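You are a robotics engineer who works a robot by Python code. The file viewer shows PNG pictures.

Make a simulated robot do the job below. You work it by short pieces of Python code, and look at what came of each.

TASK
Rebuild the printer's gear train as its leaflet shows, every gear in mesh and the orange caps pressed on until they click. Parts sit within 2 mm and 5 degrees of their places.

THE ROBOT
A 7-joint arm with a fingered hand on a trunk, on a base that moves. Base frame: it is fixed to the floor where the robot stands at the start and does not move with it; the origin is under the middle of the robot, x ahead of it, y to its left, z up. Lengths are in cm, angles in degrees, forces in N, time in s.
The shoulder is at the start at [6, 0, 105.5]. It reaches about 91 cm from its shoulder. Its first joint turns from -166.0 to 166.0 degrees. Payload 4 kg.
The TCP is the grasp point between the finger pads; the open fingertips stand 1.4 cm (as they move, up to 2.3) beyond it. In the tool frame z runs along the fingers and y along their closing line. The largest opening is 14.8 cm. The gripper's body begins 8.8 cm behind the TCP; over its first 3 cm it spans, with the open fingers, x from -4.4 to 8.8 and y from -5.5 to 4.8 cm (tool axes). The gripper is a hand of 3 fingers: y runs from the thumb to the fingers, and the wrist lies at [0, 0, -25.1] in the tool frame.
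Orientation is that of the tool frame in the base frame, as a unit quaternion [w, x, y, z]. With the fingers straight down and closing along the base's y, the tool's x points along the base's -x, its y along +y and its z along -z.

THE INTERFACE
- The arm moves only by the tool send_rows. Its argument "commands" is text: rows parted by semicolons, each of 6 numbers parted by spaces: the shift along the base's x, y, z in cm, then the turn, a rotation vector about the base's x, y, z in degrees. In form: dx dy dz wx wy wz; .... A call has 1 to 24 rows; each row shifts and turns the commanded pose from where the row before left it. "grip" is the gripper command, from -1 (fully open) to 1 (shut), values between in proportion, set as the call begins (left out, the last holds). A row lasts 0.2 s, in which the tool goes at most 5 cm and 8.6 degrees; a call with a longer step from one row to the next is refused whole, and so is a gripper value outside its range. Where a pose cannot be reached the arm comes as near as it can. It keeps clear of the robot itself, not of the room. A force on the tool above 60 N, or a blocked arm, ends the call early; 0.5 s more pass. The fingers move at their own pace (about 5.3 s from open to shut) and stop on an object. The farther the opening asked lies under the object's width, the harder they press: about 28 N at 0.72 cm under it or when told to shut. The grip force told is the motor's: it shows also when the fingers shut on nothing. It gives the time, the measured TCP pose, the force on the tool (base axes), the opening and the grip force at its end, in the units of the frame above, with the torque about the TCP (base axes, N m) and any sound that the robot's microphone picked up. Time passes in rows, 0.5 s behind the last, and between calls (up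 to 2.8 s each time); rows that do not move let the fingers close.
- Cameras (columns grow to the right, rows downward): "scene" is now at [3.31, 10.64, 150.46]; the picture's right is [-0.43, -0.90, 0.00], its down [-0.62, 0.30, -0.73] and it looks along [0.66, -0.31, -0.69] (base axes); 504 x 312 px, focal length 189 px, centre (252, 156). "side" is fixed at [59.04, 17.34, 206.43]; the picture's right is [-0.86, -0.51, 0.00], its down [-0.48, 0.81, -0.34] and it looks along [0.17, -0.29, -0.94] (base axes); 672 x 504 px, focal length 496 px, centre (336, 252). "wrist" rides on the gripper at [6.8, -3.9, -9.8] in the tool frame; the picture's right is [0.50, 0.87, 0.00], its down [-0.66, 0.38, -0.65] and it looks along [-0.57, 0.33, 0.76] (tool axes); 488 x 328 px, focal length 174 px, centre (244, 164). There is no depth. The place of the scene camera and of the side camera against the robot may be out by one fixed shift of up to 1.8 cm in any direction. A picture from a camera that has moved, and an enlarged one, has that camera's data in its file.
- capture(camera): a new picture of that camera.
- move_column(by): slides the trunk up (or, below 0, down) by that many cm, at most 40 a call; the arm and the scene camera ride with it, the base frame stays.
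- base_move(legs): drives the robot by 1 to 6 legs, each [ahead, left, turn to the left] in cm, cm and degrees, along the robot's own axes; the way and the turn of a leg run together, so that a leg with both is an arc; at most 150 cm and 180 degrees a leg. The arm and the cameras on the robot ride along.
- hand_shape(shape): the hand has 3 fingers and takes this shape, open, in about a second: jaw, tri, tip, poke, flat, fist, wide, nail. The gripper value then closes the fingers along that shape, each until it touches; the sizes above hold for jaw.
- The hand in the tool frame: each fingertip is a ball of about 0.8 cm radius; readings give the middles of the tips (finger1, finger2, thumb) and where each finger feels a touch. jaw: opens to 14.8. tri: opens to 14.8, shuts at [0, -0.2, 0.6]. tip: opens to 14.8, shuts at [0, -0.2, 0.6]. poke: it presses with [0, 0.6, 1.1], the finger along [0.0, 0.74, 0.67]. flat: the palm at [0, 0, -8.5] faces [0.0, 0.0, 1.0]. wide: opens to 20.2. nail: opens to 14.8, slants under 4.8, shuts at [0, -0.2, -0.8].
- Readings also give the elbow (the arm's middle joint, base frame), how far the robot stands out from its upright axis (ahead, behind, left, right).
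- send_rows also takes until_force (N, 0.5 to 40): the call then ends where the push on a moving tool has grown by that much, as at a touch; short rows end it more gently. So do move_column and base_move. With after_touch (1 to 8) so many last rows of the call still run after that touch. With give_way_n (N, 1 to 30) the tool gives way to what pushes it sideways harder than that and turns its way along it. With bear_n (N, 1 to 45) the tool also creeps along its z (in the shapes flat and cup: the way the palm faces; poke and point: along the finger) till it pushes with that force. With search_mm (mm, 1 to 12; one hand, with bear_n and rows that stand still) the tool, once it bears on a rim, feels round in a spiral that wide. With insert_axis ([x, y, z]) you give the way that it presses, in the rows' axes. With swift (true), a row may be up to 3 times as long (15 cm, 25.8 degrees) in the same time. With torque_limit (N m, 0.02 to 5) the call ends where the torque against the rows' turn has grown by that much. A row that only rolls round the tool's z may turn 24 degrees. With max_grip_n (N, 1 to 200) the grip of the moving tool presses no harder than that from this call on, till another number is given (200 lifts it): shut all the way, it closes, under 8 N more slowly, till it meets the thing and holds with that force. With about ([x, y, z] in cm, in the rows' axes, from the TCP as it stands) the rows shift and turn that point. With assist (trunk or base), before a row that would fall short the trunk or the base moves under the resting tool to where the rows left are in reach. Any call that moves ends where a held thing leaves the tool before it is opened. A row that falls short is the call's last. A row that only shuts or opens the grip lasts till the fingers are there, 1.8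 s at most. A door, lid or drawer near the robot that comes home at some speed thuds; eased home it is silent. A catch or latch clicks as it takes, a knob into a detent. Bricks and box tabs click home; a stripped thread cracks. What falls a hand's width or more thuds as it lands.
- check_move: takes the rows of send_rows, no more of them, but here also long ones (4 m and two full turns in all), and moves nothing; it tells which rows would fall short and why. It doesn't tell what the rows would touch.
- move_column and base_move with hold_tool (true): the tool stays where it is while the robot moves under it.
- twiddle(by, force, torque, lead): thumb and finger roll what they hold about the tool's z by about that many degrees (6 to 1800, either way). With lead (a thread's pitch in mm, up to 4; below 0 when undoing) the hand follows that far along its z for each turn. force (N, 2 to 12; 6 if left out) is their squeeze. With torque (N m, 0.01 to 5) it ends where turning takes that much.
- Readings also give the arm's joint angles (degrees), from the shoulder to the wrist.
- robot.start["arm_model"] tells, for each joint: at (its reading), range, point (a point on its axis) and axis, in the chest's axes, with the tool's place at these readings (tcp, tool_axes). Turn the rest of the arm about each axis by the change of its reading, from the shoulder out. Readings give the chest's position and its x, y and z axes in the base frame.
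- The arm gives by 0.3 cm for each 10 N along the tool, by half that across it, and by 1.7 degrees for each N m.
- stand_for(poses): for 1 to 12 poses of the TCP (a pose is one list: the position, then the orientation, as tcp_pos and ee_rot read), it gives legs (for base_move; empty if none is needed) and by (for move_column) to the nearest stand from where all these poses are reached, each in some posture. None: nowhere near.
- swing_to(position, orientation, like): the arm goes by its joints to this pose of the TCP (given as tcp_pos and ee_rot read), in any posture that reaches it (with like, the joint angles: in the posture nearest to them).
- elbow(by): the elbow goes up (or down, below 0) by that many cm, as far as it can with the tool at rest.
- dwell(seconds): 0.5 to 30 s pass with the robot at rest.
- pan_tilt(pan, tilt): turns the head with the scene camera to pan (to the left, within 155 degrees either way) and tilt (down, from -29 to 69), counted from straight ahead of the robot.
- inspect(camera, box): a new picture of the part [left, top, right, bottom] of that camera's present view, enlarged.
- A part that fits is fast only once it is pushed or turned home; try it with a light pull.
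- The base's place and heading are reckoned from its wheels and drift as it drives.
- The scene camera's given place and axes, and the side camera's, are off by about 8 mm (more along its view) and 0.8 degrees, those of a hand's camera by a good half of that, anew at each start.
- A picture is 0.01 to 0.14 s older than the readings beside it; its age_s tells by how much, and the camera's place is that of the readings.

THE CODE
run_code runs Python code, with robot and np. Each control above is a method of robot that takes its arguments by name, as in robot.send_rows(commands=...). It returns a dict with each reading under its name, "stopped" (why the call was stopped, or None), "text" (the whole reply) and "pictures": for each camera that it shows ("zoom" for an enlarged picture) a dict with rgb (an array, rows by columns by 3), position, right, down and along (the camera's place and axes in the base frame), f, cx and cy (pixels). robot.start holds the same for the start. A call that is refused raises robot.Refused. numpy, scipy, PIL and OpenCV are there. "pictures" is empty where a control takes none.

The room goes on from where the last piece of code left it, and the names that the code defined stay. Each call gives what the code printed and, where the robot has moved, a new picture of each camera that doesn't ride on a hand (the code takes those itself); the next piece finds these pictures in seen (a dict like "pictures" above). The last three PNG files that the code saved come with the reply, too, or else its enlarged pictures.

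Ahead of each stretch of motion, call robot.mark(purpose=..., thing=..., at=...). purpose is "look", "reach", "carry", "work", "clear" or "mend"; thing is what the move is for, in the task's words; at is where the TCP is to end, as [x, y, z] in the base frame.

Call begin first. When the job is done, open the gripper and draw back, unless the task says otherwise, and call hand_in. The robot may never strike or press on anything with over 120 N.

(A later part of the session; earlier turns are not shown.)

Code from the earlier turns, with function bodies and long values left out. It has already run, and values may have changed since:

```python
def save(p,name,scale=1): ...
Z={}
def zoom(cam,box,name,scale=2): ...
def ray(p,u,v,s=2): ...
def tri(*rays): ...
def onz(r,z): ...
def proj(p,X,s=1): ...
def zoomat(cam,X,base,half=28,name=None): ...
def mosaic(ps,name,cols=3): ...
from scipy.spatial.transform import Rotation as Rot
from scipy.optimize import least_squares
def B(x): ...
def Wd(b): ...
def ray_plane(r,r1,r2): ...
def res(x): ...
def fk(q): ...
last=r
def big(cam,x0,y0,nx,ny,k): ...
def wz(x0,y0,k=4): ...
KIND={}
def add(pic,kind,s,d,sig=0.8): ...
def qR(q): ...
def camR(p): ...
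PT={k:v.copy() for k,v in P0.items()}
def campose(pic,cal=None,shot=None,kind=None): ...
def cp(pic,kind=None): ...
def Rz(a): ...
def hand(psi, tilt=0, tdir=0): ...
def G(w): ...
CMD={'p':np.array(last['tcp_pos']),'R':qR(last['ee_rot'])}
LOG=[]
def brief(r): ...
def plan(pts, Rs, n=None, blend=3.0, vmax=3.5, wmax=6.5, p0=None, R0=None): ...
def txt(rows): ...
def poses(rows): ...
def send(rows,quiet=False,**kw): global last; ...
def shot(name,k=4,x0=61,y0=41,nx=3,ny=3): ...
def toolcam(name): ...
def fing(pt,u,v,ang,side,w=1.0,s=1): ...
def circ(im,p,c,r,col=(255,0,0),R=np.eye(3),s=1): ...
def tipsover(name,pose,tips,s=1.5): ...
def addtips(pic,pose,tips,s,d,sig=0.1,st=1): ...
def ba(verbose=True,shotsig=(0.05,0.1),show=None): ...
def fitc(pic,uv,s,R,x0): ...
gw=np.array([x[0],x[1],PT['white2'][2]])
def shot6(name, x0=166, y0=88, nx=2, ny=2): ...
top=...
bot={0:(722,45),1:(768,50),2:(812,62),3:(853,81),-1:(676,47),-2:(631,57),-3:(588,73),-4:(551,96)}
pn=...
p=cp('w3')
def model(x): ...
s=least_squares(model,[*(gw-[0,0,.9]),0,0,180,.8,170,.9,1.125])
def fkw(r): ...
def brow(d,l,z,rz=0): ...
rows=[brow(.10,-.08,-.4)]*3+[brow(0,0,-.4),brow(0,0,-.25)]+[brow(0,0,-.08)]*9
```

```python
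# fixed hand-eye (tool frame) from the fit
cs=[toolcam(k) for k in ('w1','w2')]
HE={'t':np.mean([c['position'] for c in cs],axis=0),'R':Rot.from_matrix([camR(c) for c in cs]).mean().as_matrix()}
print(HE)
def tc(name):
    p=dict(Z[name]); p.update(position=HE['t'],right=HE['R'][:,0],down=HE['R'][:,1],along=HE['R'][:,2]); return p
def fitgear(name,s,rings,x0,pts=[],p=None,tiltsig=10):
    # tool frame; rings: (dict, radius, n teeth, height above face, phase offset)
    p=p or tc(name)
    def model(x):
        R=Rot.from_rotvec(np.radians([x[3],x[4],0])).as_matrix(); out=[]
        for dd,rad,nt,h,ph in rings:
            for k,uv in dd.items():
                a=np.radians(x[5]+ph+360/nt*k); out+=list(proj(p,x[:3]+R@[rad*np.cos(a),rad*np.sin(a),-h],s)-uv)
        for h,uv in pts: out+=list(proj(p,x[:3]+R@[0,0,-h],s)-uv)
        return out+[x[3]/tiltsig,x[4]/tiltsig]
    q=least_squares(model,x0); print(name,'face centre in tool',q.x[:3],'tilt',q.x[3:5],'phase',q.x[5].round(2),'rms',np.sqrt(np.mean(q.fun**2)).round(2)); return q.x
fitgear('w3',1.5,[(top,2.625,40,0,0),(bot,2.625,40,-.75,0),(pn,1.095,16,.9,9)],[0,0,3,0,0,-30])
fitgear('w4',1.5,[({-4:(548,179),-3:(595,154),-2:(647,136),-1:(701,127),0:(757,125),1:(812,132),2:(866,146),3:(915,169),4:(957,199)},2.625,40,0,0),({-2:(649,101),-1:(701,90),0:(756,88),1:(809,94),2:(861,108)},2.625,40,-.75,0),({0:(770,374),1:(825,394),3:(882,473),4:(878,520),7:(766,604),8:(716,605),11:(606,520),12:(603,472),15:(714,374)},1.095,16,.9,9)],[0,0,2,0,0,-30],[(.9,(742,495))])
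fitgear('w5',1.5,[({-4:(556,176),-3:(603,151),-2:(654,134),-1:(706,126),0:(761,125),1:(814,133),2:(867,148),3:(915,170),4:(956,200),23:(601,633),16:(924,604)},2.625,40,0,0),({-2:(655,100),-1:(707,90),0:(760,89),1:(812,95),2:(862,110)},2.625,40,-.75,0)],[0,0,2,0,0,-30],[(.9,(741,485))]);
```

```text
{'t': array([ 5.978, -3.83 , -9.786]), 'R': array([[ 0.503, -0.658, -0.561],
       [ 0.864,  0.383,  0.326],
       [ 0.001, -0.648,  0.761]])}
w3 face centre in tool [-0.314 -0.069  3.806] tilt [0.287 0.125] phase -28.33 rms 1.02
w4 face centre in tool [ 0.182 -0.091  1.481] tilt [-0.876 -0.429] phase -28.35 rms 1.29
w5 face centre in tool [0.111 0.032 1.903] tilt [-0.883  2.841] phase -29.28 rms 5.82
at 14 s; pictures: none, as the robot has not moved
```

```python
robot.mark(purpose='mend',thing='white gear',at=[float(v) for v in Wd([59.75,2.1,88.2])])
r=send(plan([CMD['p']+Wd([-.15,0,5.9])],[None],n=5),grip=G(4.5))
r=robot.hand_shape(shape='nail'); last=r; brief(r)
r=send([brow(0,0,0)]*3,grip=G(3.3))
shot6('w6');
```

```text
t 15.8 tcpB [59.66  2.2  88.34] cmdB [59.74  2.17 88.14] rot err [-0.13  0.1   0.22] F [ 0.3  0.1 -0.7] T [ 0.01 -0.03  0.01] w 4.48 ff 0.1 stopped None
    fingertips: [[2.66, 1.5, 0.6], [-2.6, 1.5, 0.58], [-0.05, -3.03, 0.68]] | joint angles: [43.6, 63.7, -43.1, 51.5, 39.0, 76.4, -137.9] | joints allow a turn about the tool's z of: [320.0, -40.0] | trunk travel left (down, up): [-49.1, 9.9] elbowB [ 50.7  33.1 118.2]
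t 16.7 tcpB [59.64  2.19 88.31] cmdB [59.74  2.17 88.14] rot err [0.1  0.13 0.22] F [ 0.7  0.3 -1. ] T [0.04 0.   0.02] w 13.9 ff 0.0 stopped None
    fingertips: [[7.0, 4.01, 0.61], [-7.02, 4.12, 0.64], [-0.06, -8.04, 0.67]] | joint angles: [43.6, 63.7, -43.1, 51.5, 39.0, 76.4, -137.9] | trunk travel left (down, up): [-49.1, 9.9] elbowB [ 50.8  32.8 118.1]
t 19.7 tcpB [59.64  2.19 88.31] cmdB [59.74  2.17 88.14] rot err [0.1  0.13 0.22] F [0.3 0.  0.1] T [ 0.04 -0.01 -0.01] w 3.3 ff 0.1 stopped None
    mean force: [-0.12, -0.14, -0.11] | fingertips: [[2.08, 1.19, -0.75], [-2.09, 1.19, -0.79], [0.01, -2.47, -0.76]] | joint angles: [43.6, 63.7, -43.1, 51.5, 39.0, 76.4, -137.9] | joints allow a turn about the tool's z of: [320.0, -40.0] | trunk travel left (down, up): [-49.1, 9.9] elbowB [ 50.8  32.8 118.1]
cam in tool [ 6.823 -3.969 -9.622] cam in cmd [ 6.877 -4.029 -9.81 ]
at 20 s; pictures: scene, side, w6.png
```

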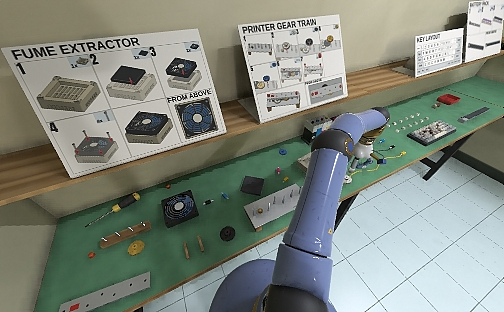

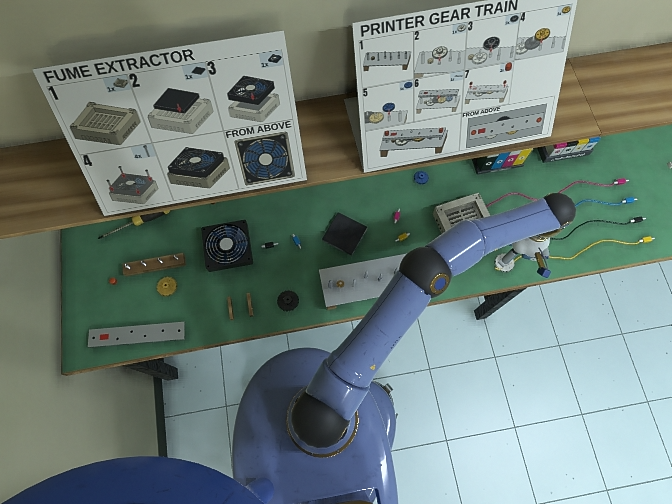

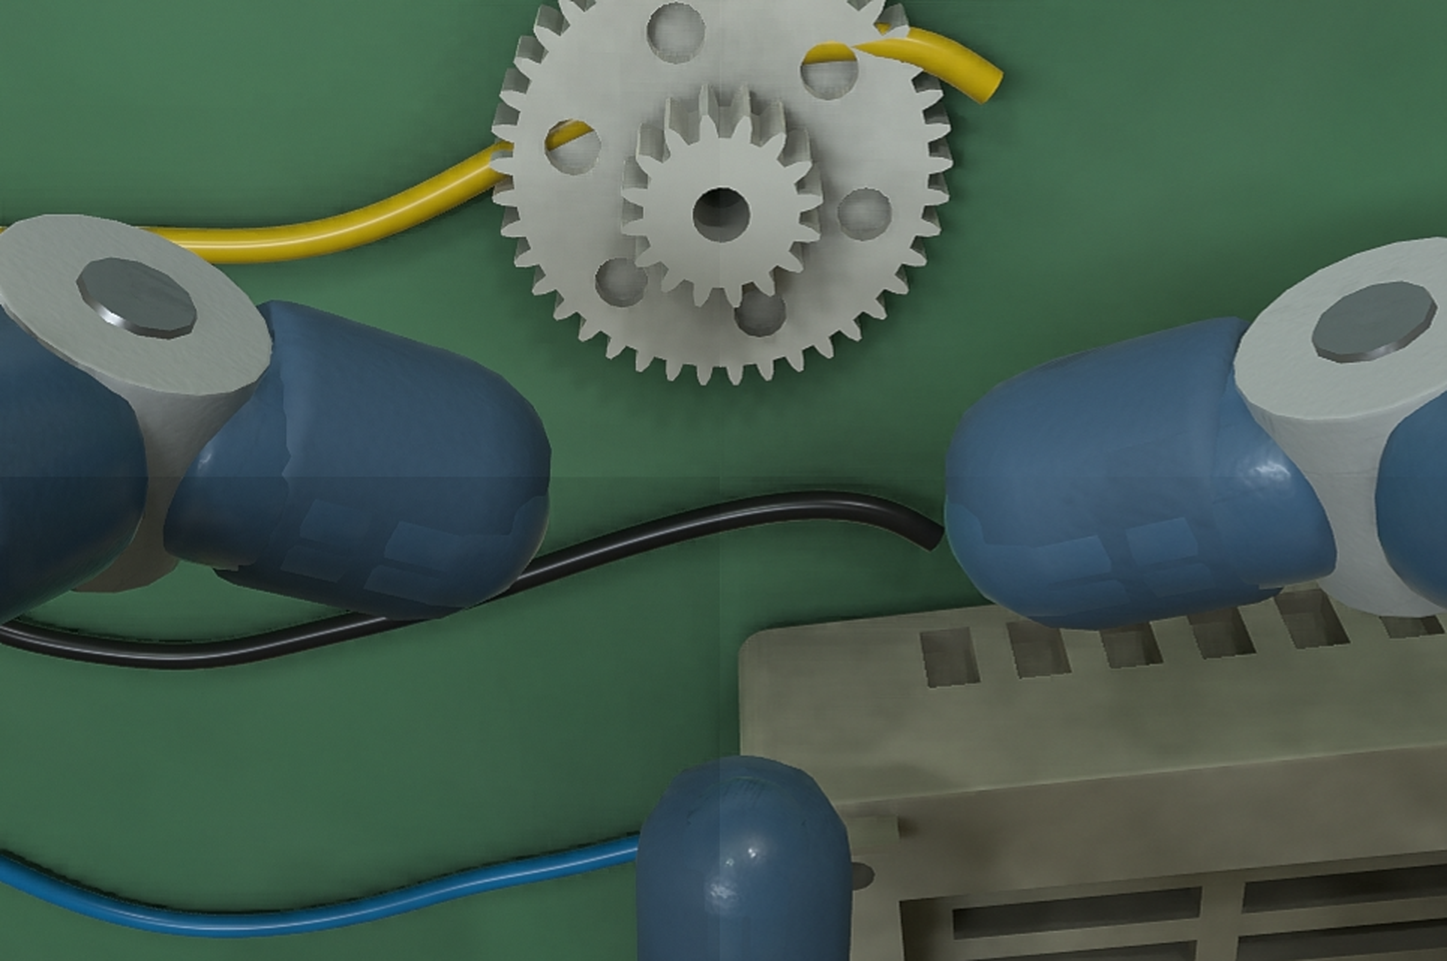

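```python
Z['w6f']=robot.capture(camera='wrist')['pictures']['wrist']; save(Z['w6f'],'w.png',2.5)
zoom('scene',[325,150,381,184.67],'b4',2)
pt=tc('w6'); print('f1 distal',fing(pt,1374,320,30,-1,.9,1.5),'th distal',fing(pt,137,296,-90,1,.95,1.5))
x=fitgear('w6',1.5,[({-9:(494,129),-10:(494,165),-11:(497,200),-12:(506,234),-13:(518,266),-14:(537,294),-15:(556,319),-16:(582,341),-17:(609,358),-18:(638,371),-19:(669,380),20:(703,385),19:(736,385),18:(768,381),17:(800,372),16:(832,358),15:(860,340),14:(886,318),13:(908,293),12:(927,264),11:(940,232),10:(949,198),9:(953,163),8:(950,127)},2.625,40,0,4.5)],[0,0,7,0,0,-30],[(.9,(721,214))])
print(B(np.array(last['tcp_pos'])+qR(last['ee_rot'])@x[:3]))
```

```text
f1 distal (np.float64(4.47), np.float64(-1.86)) th distal (np.float64(4.54), np.float64(-1.78))
w6 face centre in tool [-0.157  0.     7.581] tilt [-0.174 -0.776] phase -30.24 rms 0.99
[59.763  2.129 80.728]
at 20 s; pictures: w.png, b4.png
```

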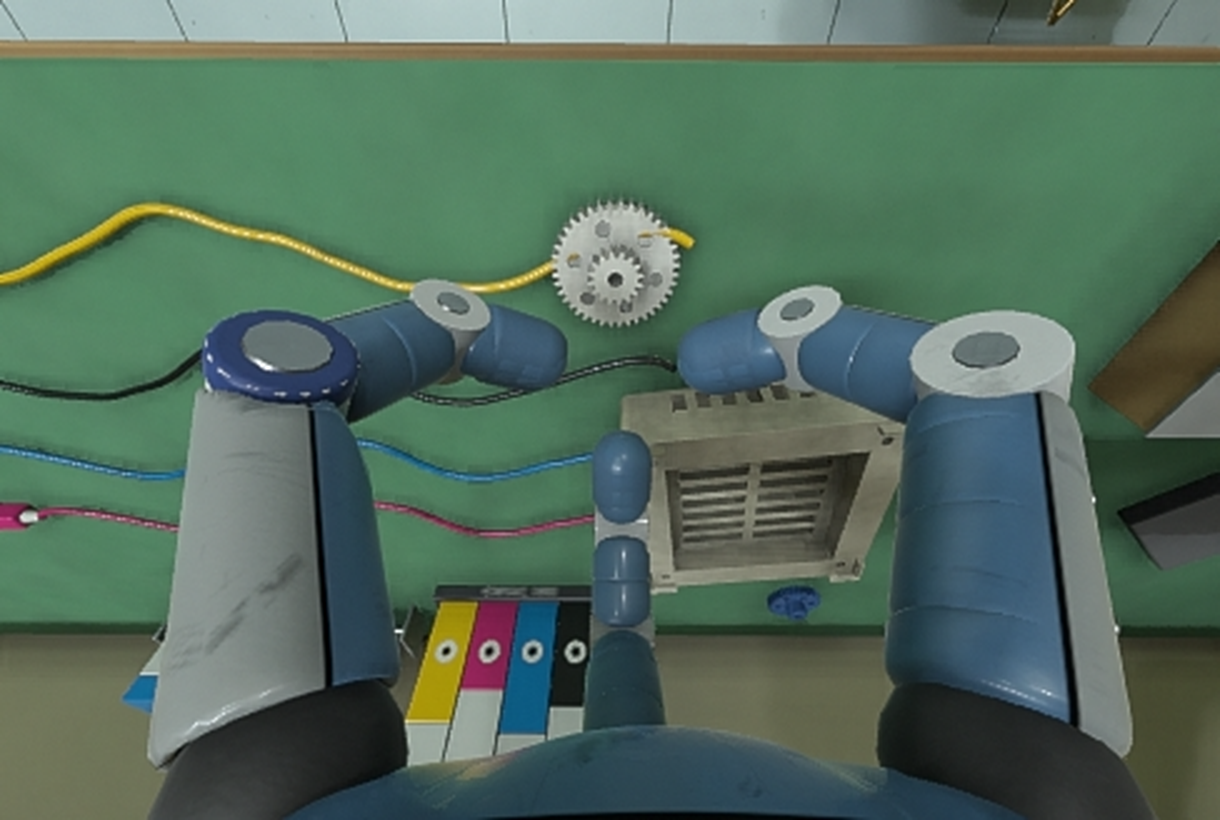

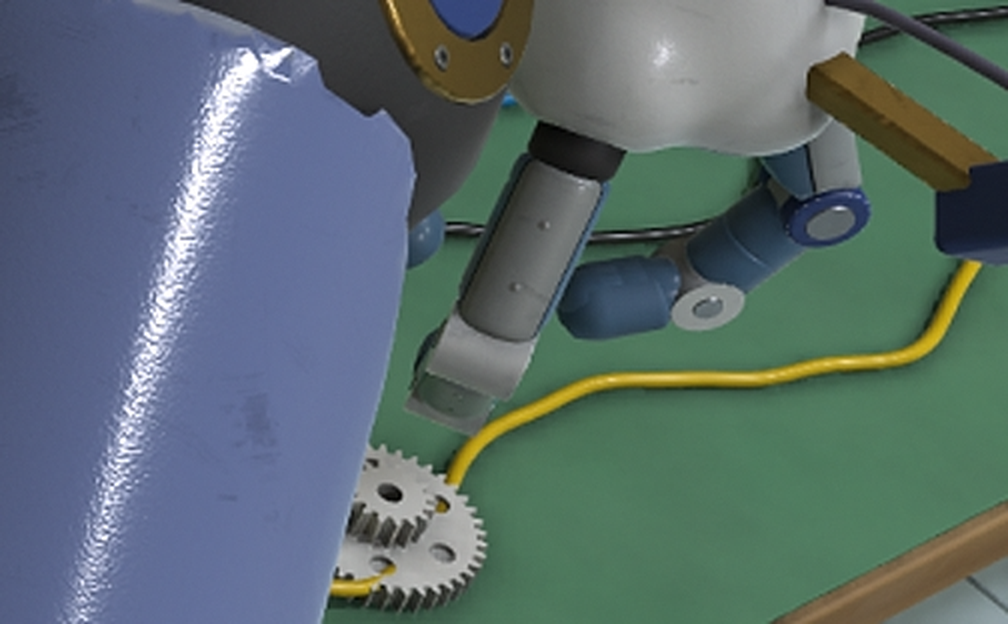

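```python
robot.mark(purpose='reach',thing='white gear',at=[float(v) for v in Wd([59.76,2.13,80.8])])
rows=[brow(.12/12,-.07/12,-.5)]*12+[brow(0,0,-.4),brow(0,0,-.3)]+[brow(0,0,-.12)]*10
r=send(rows,until_force=3.0)
shot6('w7');
```

```text
t 24.7 tcpB [59.77  2.07 80.76] cmdB [59.86  2.1  80.24] rot err [-0.02  0.11  0.22] F [ 0.  -0.7  1.8] T [0.03 0.04 0.01] w 3.29 ff 0.1 stopped stopped in row 23: the force on the tool changed by as much as was asked; the commanded pose now lies on the row's line, as far along as the tool got
    fingertips: [[2.08, 1.19, -0.75], [-2.09, 1.19, -0.79], [0.01, -2.44, -0.73]] | touch: [[1.57, 1.07, -0.01], -, [0.0, -2.46, 0.03]] | joint angles: [43.7, 69.7, -41.5, 53.1, 41.6, 69.3, -139.2] | joints allow a turn about the tool's z of: [320.0, -60.0] | trunk travel left (down, up): [-49.1, 9.9] | stopped in row 23: the force on the tool changed by as much as was asked; the commanded pose now lies on the row's line, as far along as the tool got elbowB [ 51.5  32.3 114.6]
cam in tool [ 6.831 -3.888 -9.645] cam in cmd [ 6.802 -3.902 -9.66 ]
at 25 s; pictures: scene, side, w7.png
```

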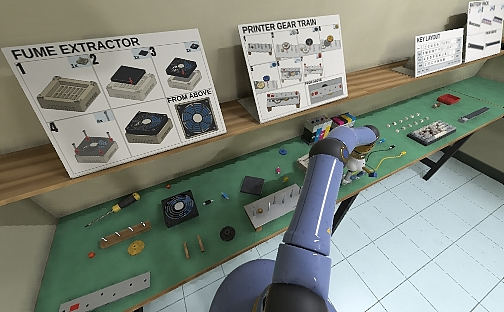

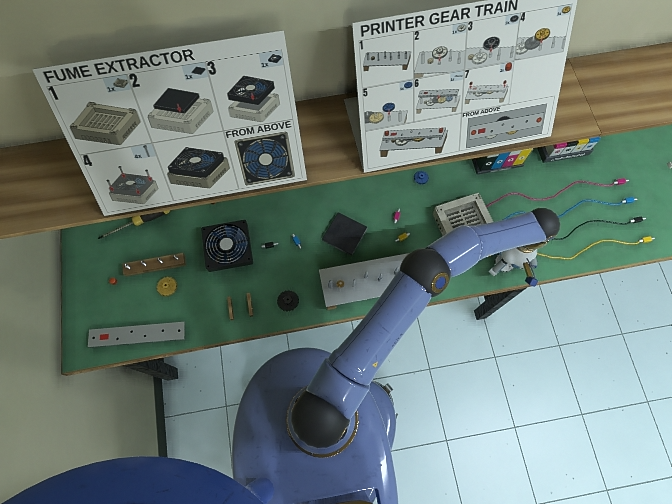

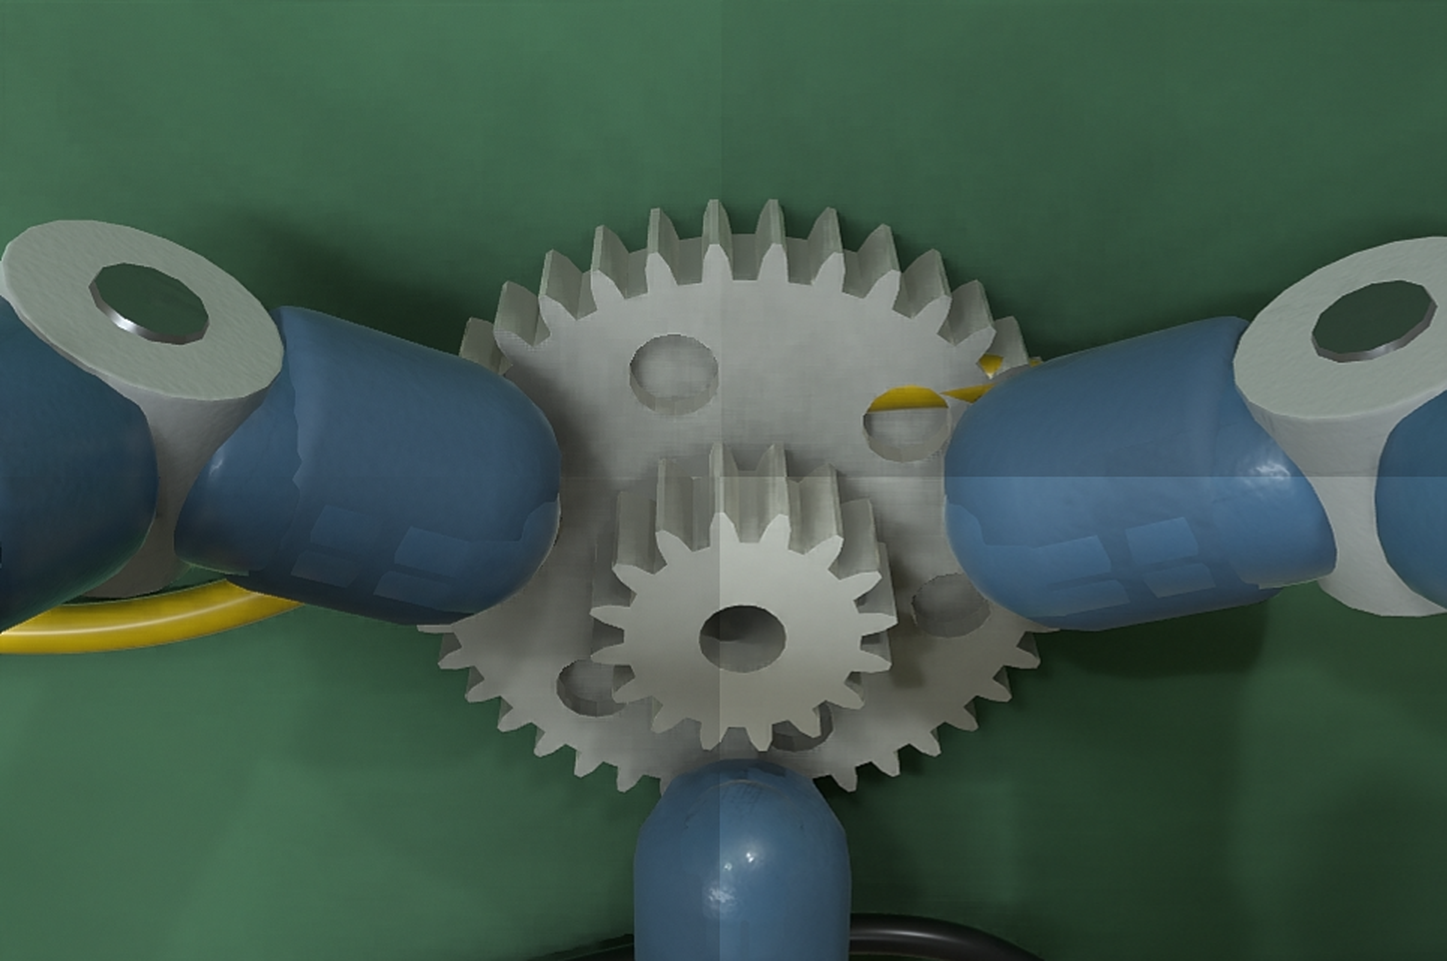

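```python
r=send([brow(0,0,0)]*6,grip=1,max_grip_n=6,bear_n=3)
shot6('w8');
```

```text
t 27.0 tcpB [59.8   2.01 80.53] cmdB [59.77  2.07 80.76] rot err [-0.02  0.11  0.22] F [1.4 0.1 3.1] T [-0.01  0.01 -0.02] w 2.03 ff 6.3 stopped None
    mean force: [0.24, -0.14, 2.62] | fingertips: [[1.36, 0.83, -0.89], [-1.31, 0.8, -0.9], [-0.08, -1.85, -0.89]] | touch: [[1.18, 0.64, -0.7], [-0.95, 0.63, -0.89], [0.13, -1.31, -0.73]] | joint angles: [43.7, 69.8, -41.5, 53.2, 41.6, 69.1, -139.2] | joints allow a turn about the tool's z of: [320.0, -60.0] | trunk travel left (down, up): [-49.1, 9.9] elbowB [ 51.6  32.2 114.6]
cam in tool [ 6.967 -3.9   -9.664] cam in cmd [ 6.937 -3.914 -9.68 ]
at 27 s; pictures: scene, side, w8.png
```

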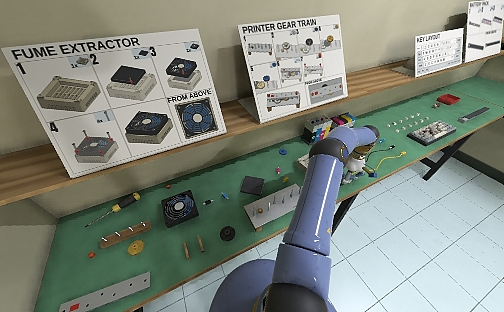

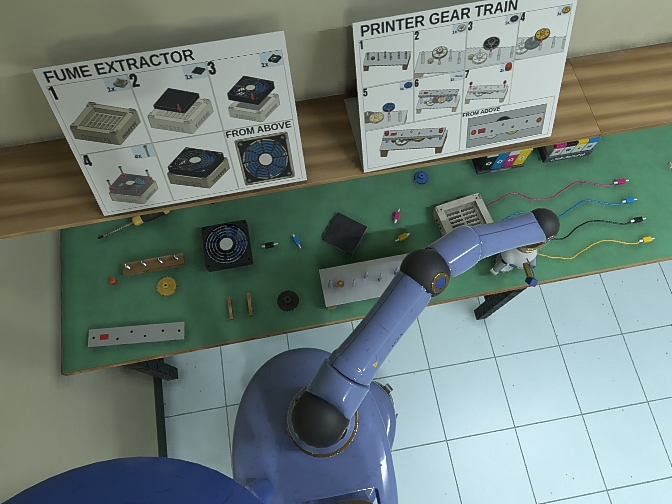

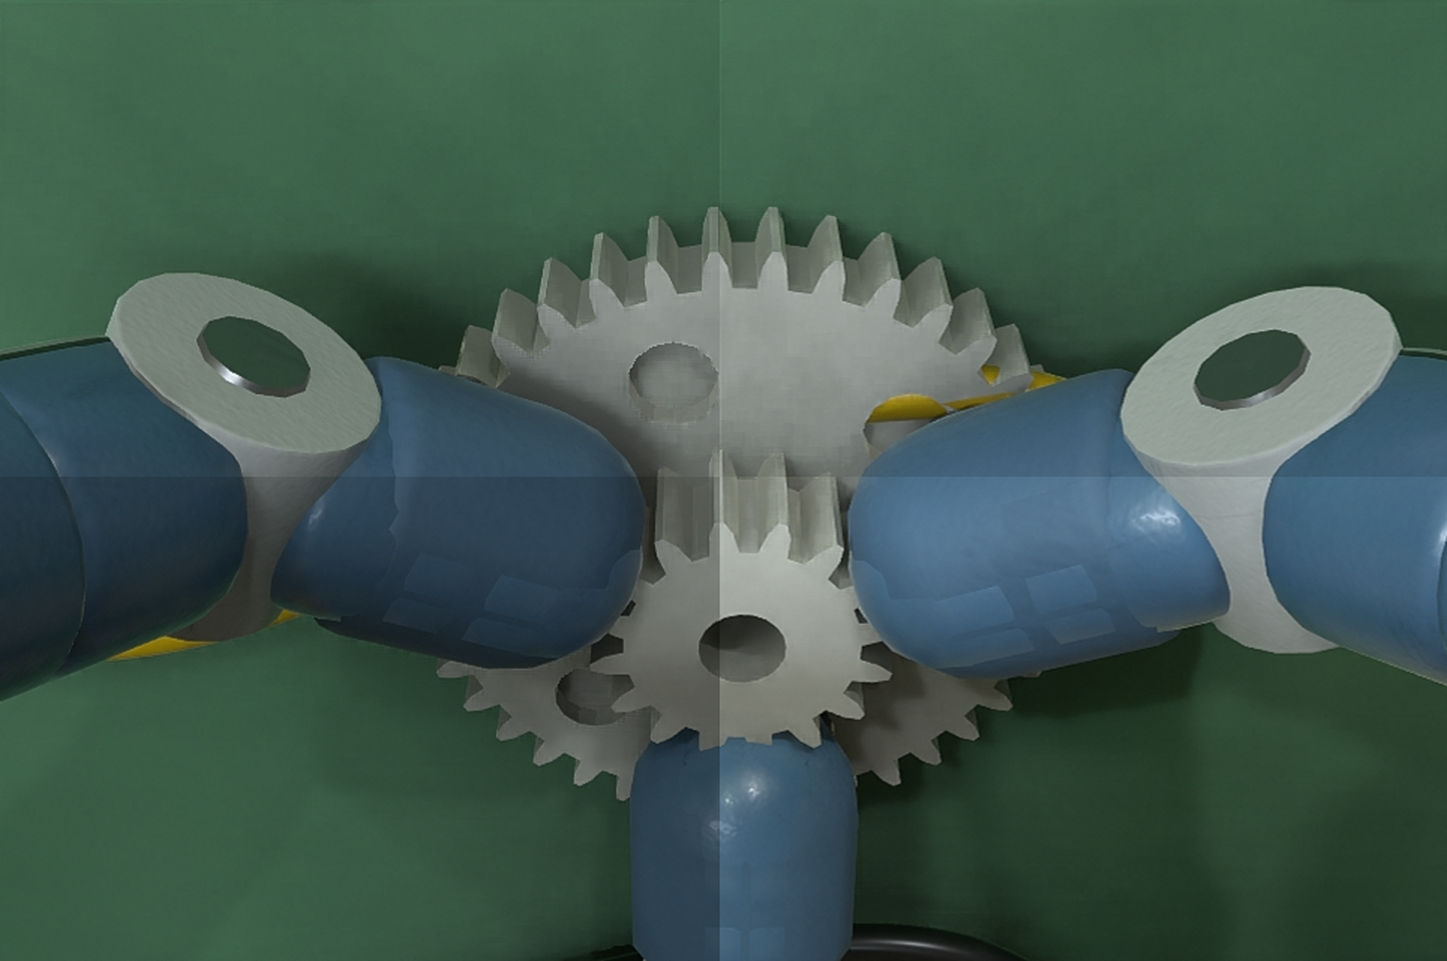

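```python
robot.mark(purpose='carry',thing='white gear',at=[float(v) for v in (*PT['p1'][:2],84.9)])
r=send([brow(0,0,.4),brow(0,0,.8),brow(0,0,.8)])
shot6('w9');
```

```text
t 28.0 tcpB [59.88  2.04 82.32] cmdB [59.8   2.01 82.53] rot err [-0.13  0.1   0.22] F [ 0.3 -0.4 -0.4] T [ 0.02 -0.04  0.  ] w 1.82 ff 6.0 stopped None
    fingertips: [[1.34, 0.78, -0.97], [-1.34, 0.78, -0.92], [0.0, -1.67, -0.91]] | touch: [[0.97, 0.37, -0.19], [-0.87, 0.55, -0.13], [0.01, -1.21, -0.17]] | joint angles: [43.7, 68.2, -41.7, 53.1, 40.8, 70.7, -138.9] | joints allow a turn about the tool's z of: [320.0, -40.0] | trunk travel left (down, up): [-49.1, 9.9] elbowB [ 51.2  32.3 115.6]
cam in tool [ 6.954 -4.008 -9.927] cam in cmd [ 6.882 -3.946 -9.73 ]
at 28 s; pictures: scene, side, w9.png
```

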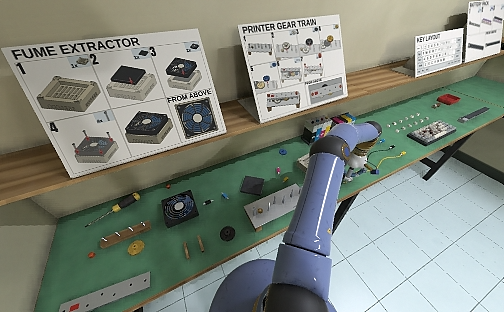

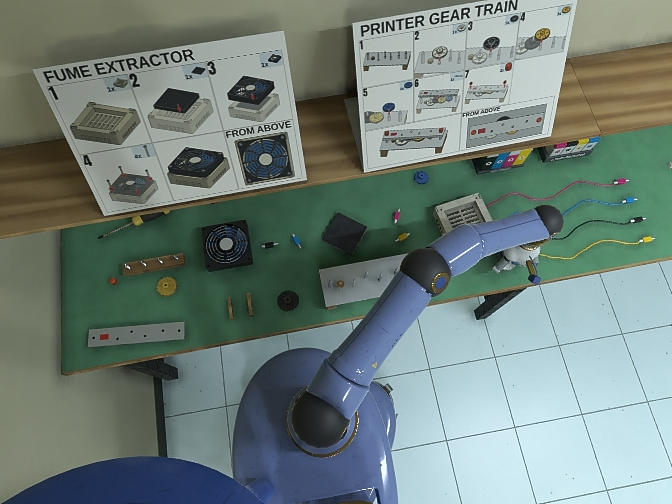

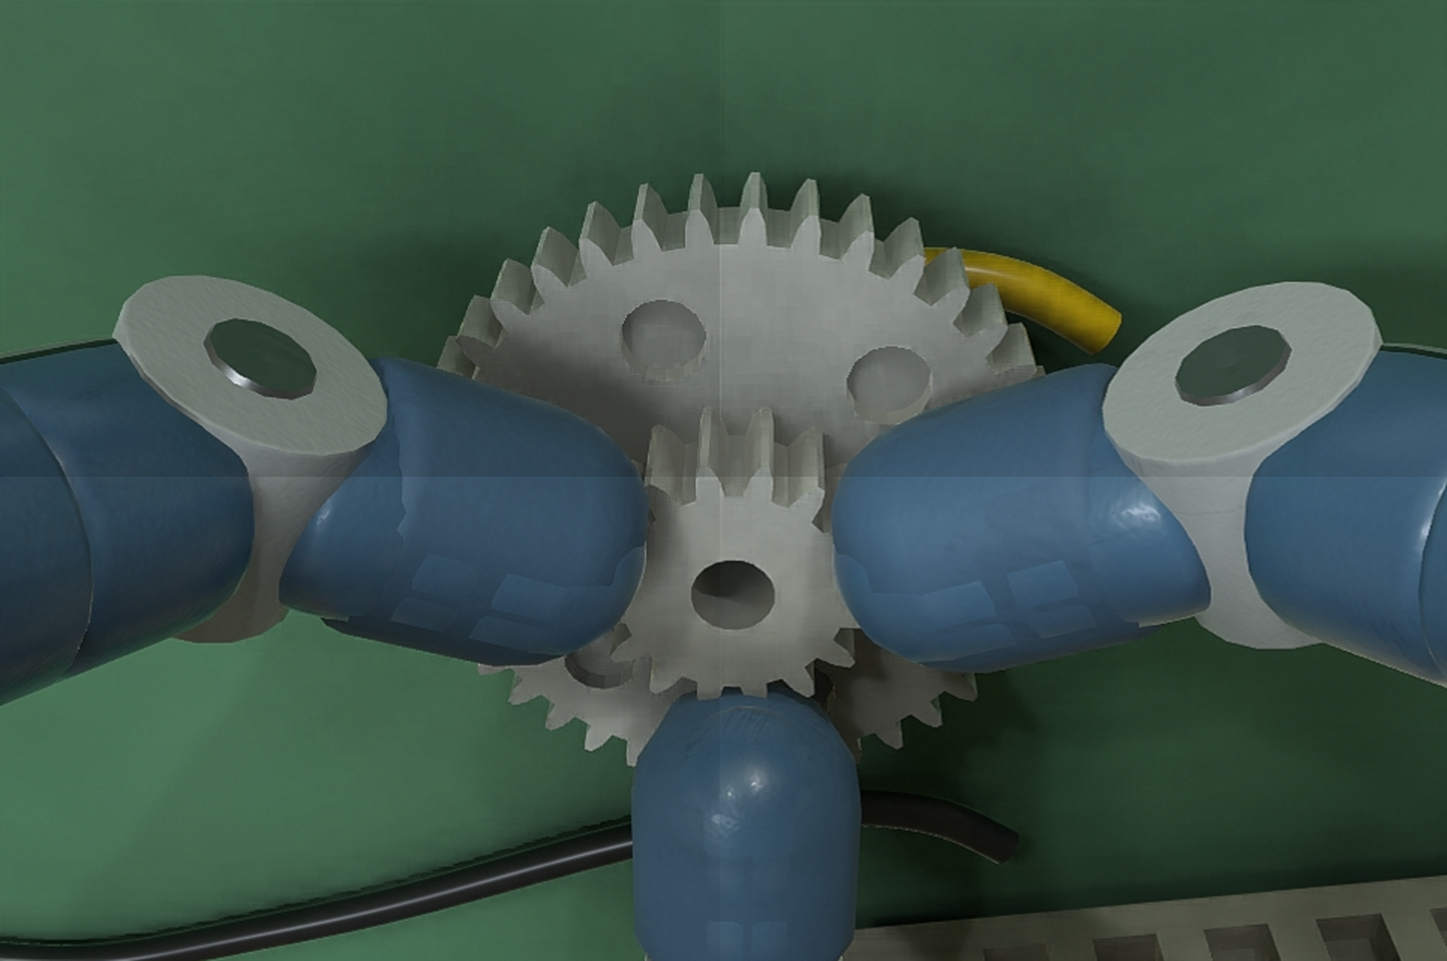

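```python
xg=fitgear('w9',1.5,[({-6:(456,338),-5:(492,295),-4:(535,263),-3:(584,237),-2:(639,219),-1:(696,209),0:(754,208),1:(812,216),2:(868,232),3:(918,257),4:(963,290),5:(1002,329)},2.625,40,0,0),({-4:(545,228),-3:(592,203),-2:(643,184),-1:(698,174),0:(755,173),1:(812,180),2:(866,195),3:(916,219)},2.625,40,-.75,0),({16:(938,725),17:(897,748),24:(589,750),25:(548,728),26:(510,701),23:(631,765)},2.625,40,0,0)],[0,0,.5,0,0,-30],[(.9,(733,595))])
fitgear('w8',1.5,[({-5:(495,337),-4:(542,304),-3:(594,278),-2:(653,260),-1:(713,252),0:(774,252),1:(835,261),2:(893,278),3:(945,303),4:(992,336)},2.625,40,0,0),({-4:(548,258),-3:(598,234),-2:(654,216),-1:(713,207),0:(772,207),1:(831,216),2:(887,233),3:(938,258)},2.625,40,-.75,0),({16:(936,764),17:(895,785),24:(578,785),25:(535,764),26:(497,738),23:(622,800)},2.625,40,0,0)],[0,0,.5,0,0,-30],[(.9,(742,648))]);
```

```text
w9 face centre in tool [0.026 0.092 0.41 ] tilt [-5.757 -0.969] phase -31.93 rms 8.46
w8 face centre in tool [ 0.036  0.131 -0.139] tilt [-2.034 -0.215] phase -29.77 rms 7.58
at 28 s; pictures: none, as the robot has not moved
```

```python
def fitgear(name,s,rings,pts=[],z0=0.3,p=None,tiltsig=5,R0=np.eye(3),x0=None):
    # rings: (list of tips, radius, n teeth, height above face); first ring gives the phase. Frame z points down (tool like)
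    p=p or tc(name)
    def Rm(x): return R0@Rot.from_rotvec(np.radians([x[3],x[4],0])).as_matrix()
    def loc(x,uv,h):
        o,d=ray(p,*uv,s); R=Rm(x); return onz((R.T@(o-x[:3]),R.T@d),-h)[:2]
    def m0(x):
        out=[(np.linalg.norm(loc(x,uv,h))-rad)*120 for l,rad,nt,h in rings for uv in l]
        for h,uv in pts: out+=list(loc(x,uv,h)*120)
        return out+[x[3]/tiltsig,x[4]/tiltsig]
    x=least_squares(m0,x0 if x0 is not None else [0,0,z0,0,0]).x
    nts=sorted({r[2] for r in rings if r[2]},reverse=True); ph={}; idx=[]
    for nt in nts: ph[nt]=np.angle(sum(np.exp(1j*nt*np.arctan2(*loc(x,uv,h)[::-1])) for l,rad,n_,h in rings if n_==nt for uv in l))/nt
    for l,rad,nt,h in rings: idx.append([round((np.arctan2(*loc(x,uv,h)[::-1])-ph[nt])*nt/2/np.pi) if nt else 0 for uv in l])
    def m1(x):
        R=Rm(x); out=[]
        for (l,rad,nt,h),ii in zip(rings,idx):
            for uv,k in zip(l,ii):
                if nt:
                    a=np.radians(x[5+nts.index(nt)])+2*np.pi*k/nt; out+=list(proj(p,x[:3]+R@[rad*np.cos(a),rad*np.sin(a),-h],s)-uv)
                else: out.append((np.linalg.norm(loc(x,uv,h))-rad)*120)
        for h,uv in pts: out+=list(2*(proj(p,x[:3]+R@[0,0,-h],s)-uv))
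        return out+[x[3]/tiltsig,x[4]/tiltsig]
    q=least_squares(m1,list(x)+[np.degrees(ph[n]) for n in nts]); sd=np.sqrt(np.diag(np.linalg.pinv(q.jac.T@q.jac)))
    print(name,'face centre',q.x[:3],'tilt',q.x[3:5].round(2),'phase',q.x[5:].round(2),'rms',np.sqrt(np.mean(q.fun**2)).round(2),'sd',sd[:5].round(2)); return q.x
xg=fitgear('w9',1.5,[([(456,338),(492,295),(535,263),(584,237),(639,219),(696,209),(754,208),(812,216),(868,232),(918,257),(963,290),(1002,329),(938,725),(897,748),(589,750),(548,728),(510,701),(631,765)],2.625,40,0),([(545,228),(592,203),(643,184),(698,174),(755,173),(812,180),(866,195),(916,219)],2.625,40,-.75)],[(.9,(733,595))])
fitgear('w8',1.5,[([(495,337),(542,304),(594,278),(653,260),(713,252),(774,252),(835,261),(893,278),(945,303),(992,336),(936,764),(895,785),(578,785),(535,764),(497,738),(622,800)],2.625,40,0),([(548,258),(598,234),(654,216),(713,207),(772,207),(831,216),(887,233),(938,258)],2.625,40,-.75)],[(.9,(742,648))]);
```

```text
w9 face centre [-0.068 -0.014  0.478] tilt [-3.74 -1.73] phase [-1.08] rms 1.47 sd [0.   0.   0.01 0.13 0.11]
w8 face centre [-0.046  0.005 -0.105] tilt [-0.41 -0.33] phase [1.12] rms 1.26 sd [0.   0.   0.01 0.12 0.1 ]
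at 28 s; pictures: none, as the robot has not moved
```

```python
def Rt_(x): return Rot.from_rotvec(np.radians([x[3],x[4],0])).as_matrix()
Rg=hand(180)@Rt_(xg).T
tp=np.array([*PT['p1'][:2],94.3])
rows=plan([Wd([59.8,6,86]),Wd([60,20,92.5]),tp],[None,None,Rg],vmax=3.2,blend=6)
print(len(rows))
r=send(rows)
shot6('w10',x0=126,y0=50,nx=3,ny=3);
```

```text
17
t 31.7 tcpB [60.18 43.06 93.98] cmdB [60.34 43.06 94.3 ] rot err [ 0.09 -0.02 -0.11] F [ 0.1  0.  -0.2] T [ 0.03  0.01 -0.02] w 1.7 ff 5.5 stopped None
    fingertips: [[1.34, 0.62, -0.85], [-1.45, 0.7, -0.85], [0.0, -1.67, -0.91]] | touch: [[0.84, 0.45, -0.1], [-0.91, 0.53, -0.06], [-0.03, -1.29, -0.17]] | joint angles: [-39.6, 16.9, -67.9, 125.5, 15.5, 51.0, -98.5] | joints allow a turn about the tool's z of: [320.0, -80.0] | trunk travel left (down, up): [-49.1, 9.9] elbowB [ 41.1  61.  137.3]
cam in tool [  6.869  -3.946 -10.073] cam in cmd [ 7.001 -4.006 -9.743]
at 32 s; pictures: scene, side, w10.png
```

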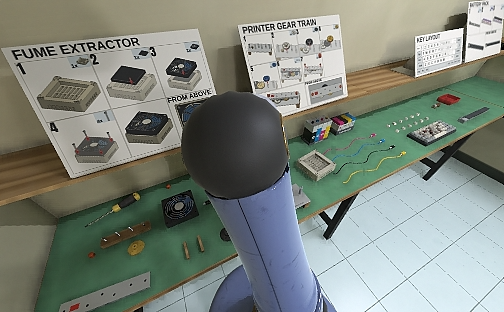

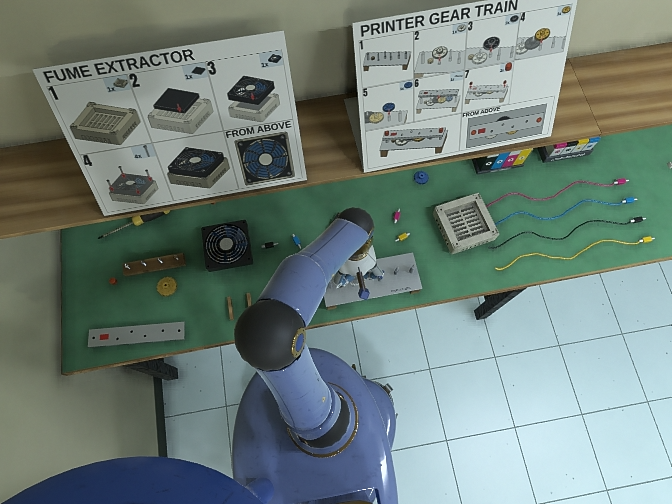

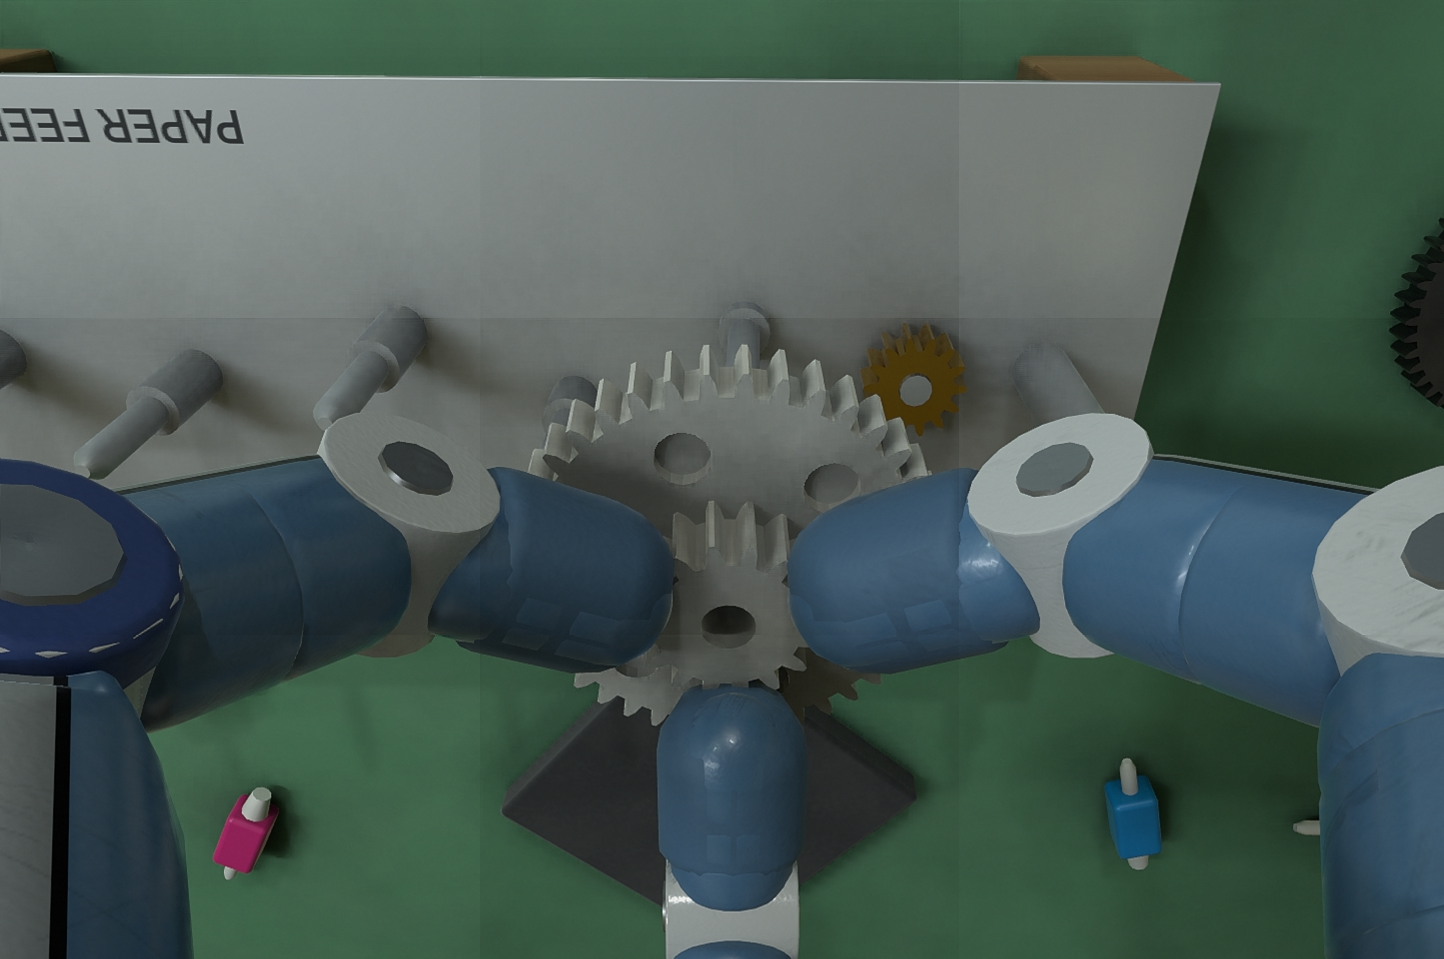

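```python
shot6('w11'); 
Z['w10L']=robot.inspect(camera='wrist',box=[70,50,192,132])['pictures']['zoom']; KIND['w10L']=('wrist',1,'w10'); save(Z['w10L'],'a.png',2)
save(robot.capture(camera='wrist')['pictures']['wrist'],'w.png',2)
```

```text
cam in tool [  6.869  -3.946 -10.073] cam in cmd [ 7.001 -4.006 -9.743]
at 32 s; pictures: w11.png, a.png, w.png
```

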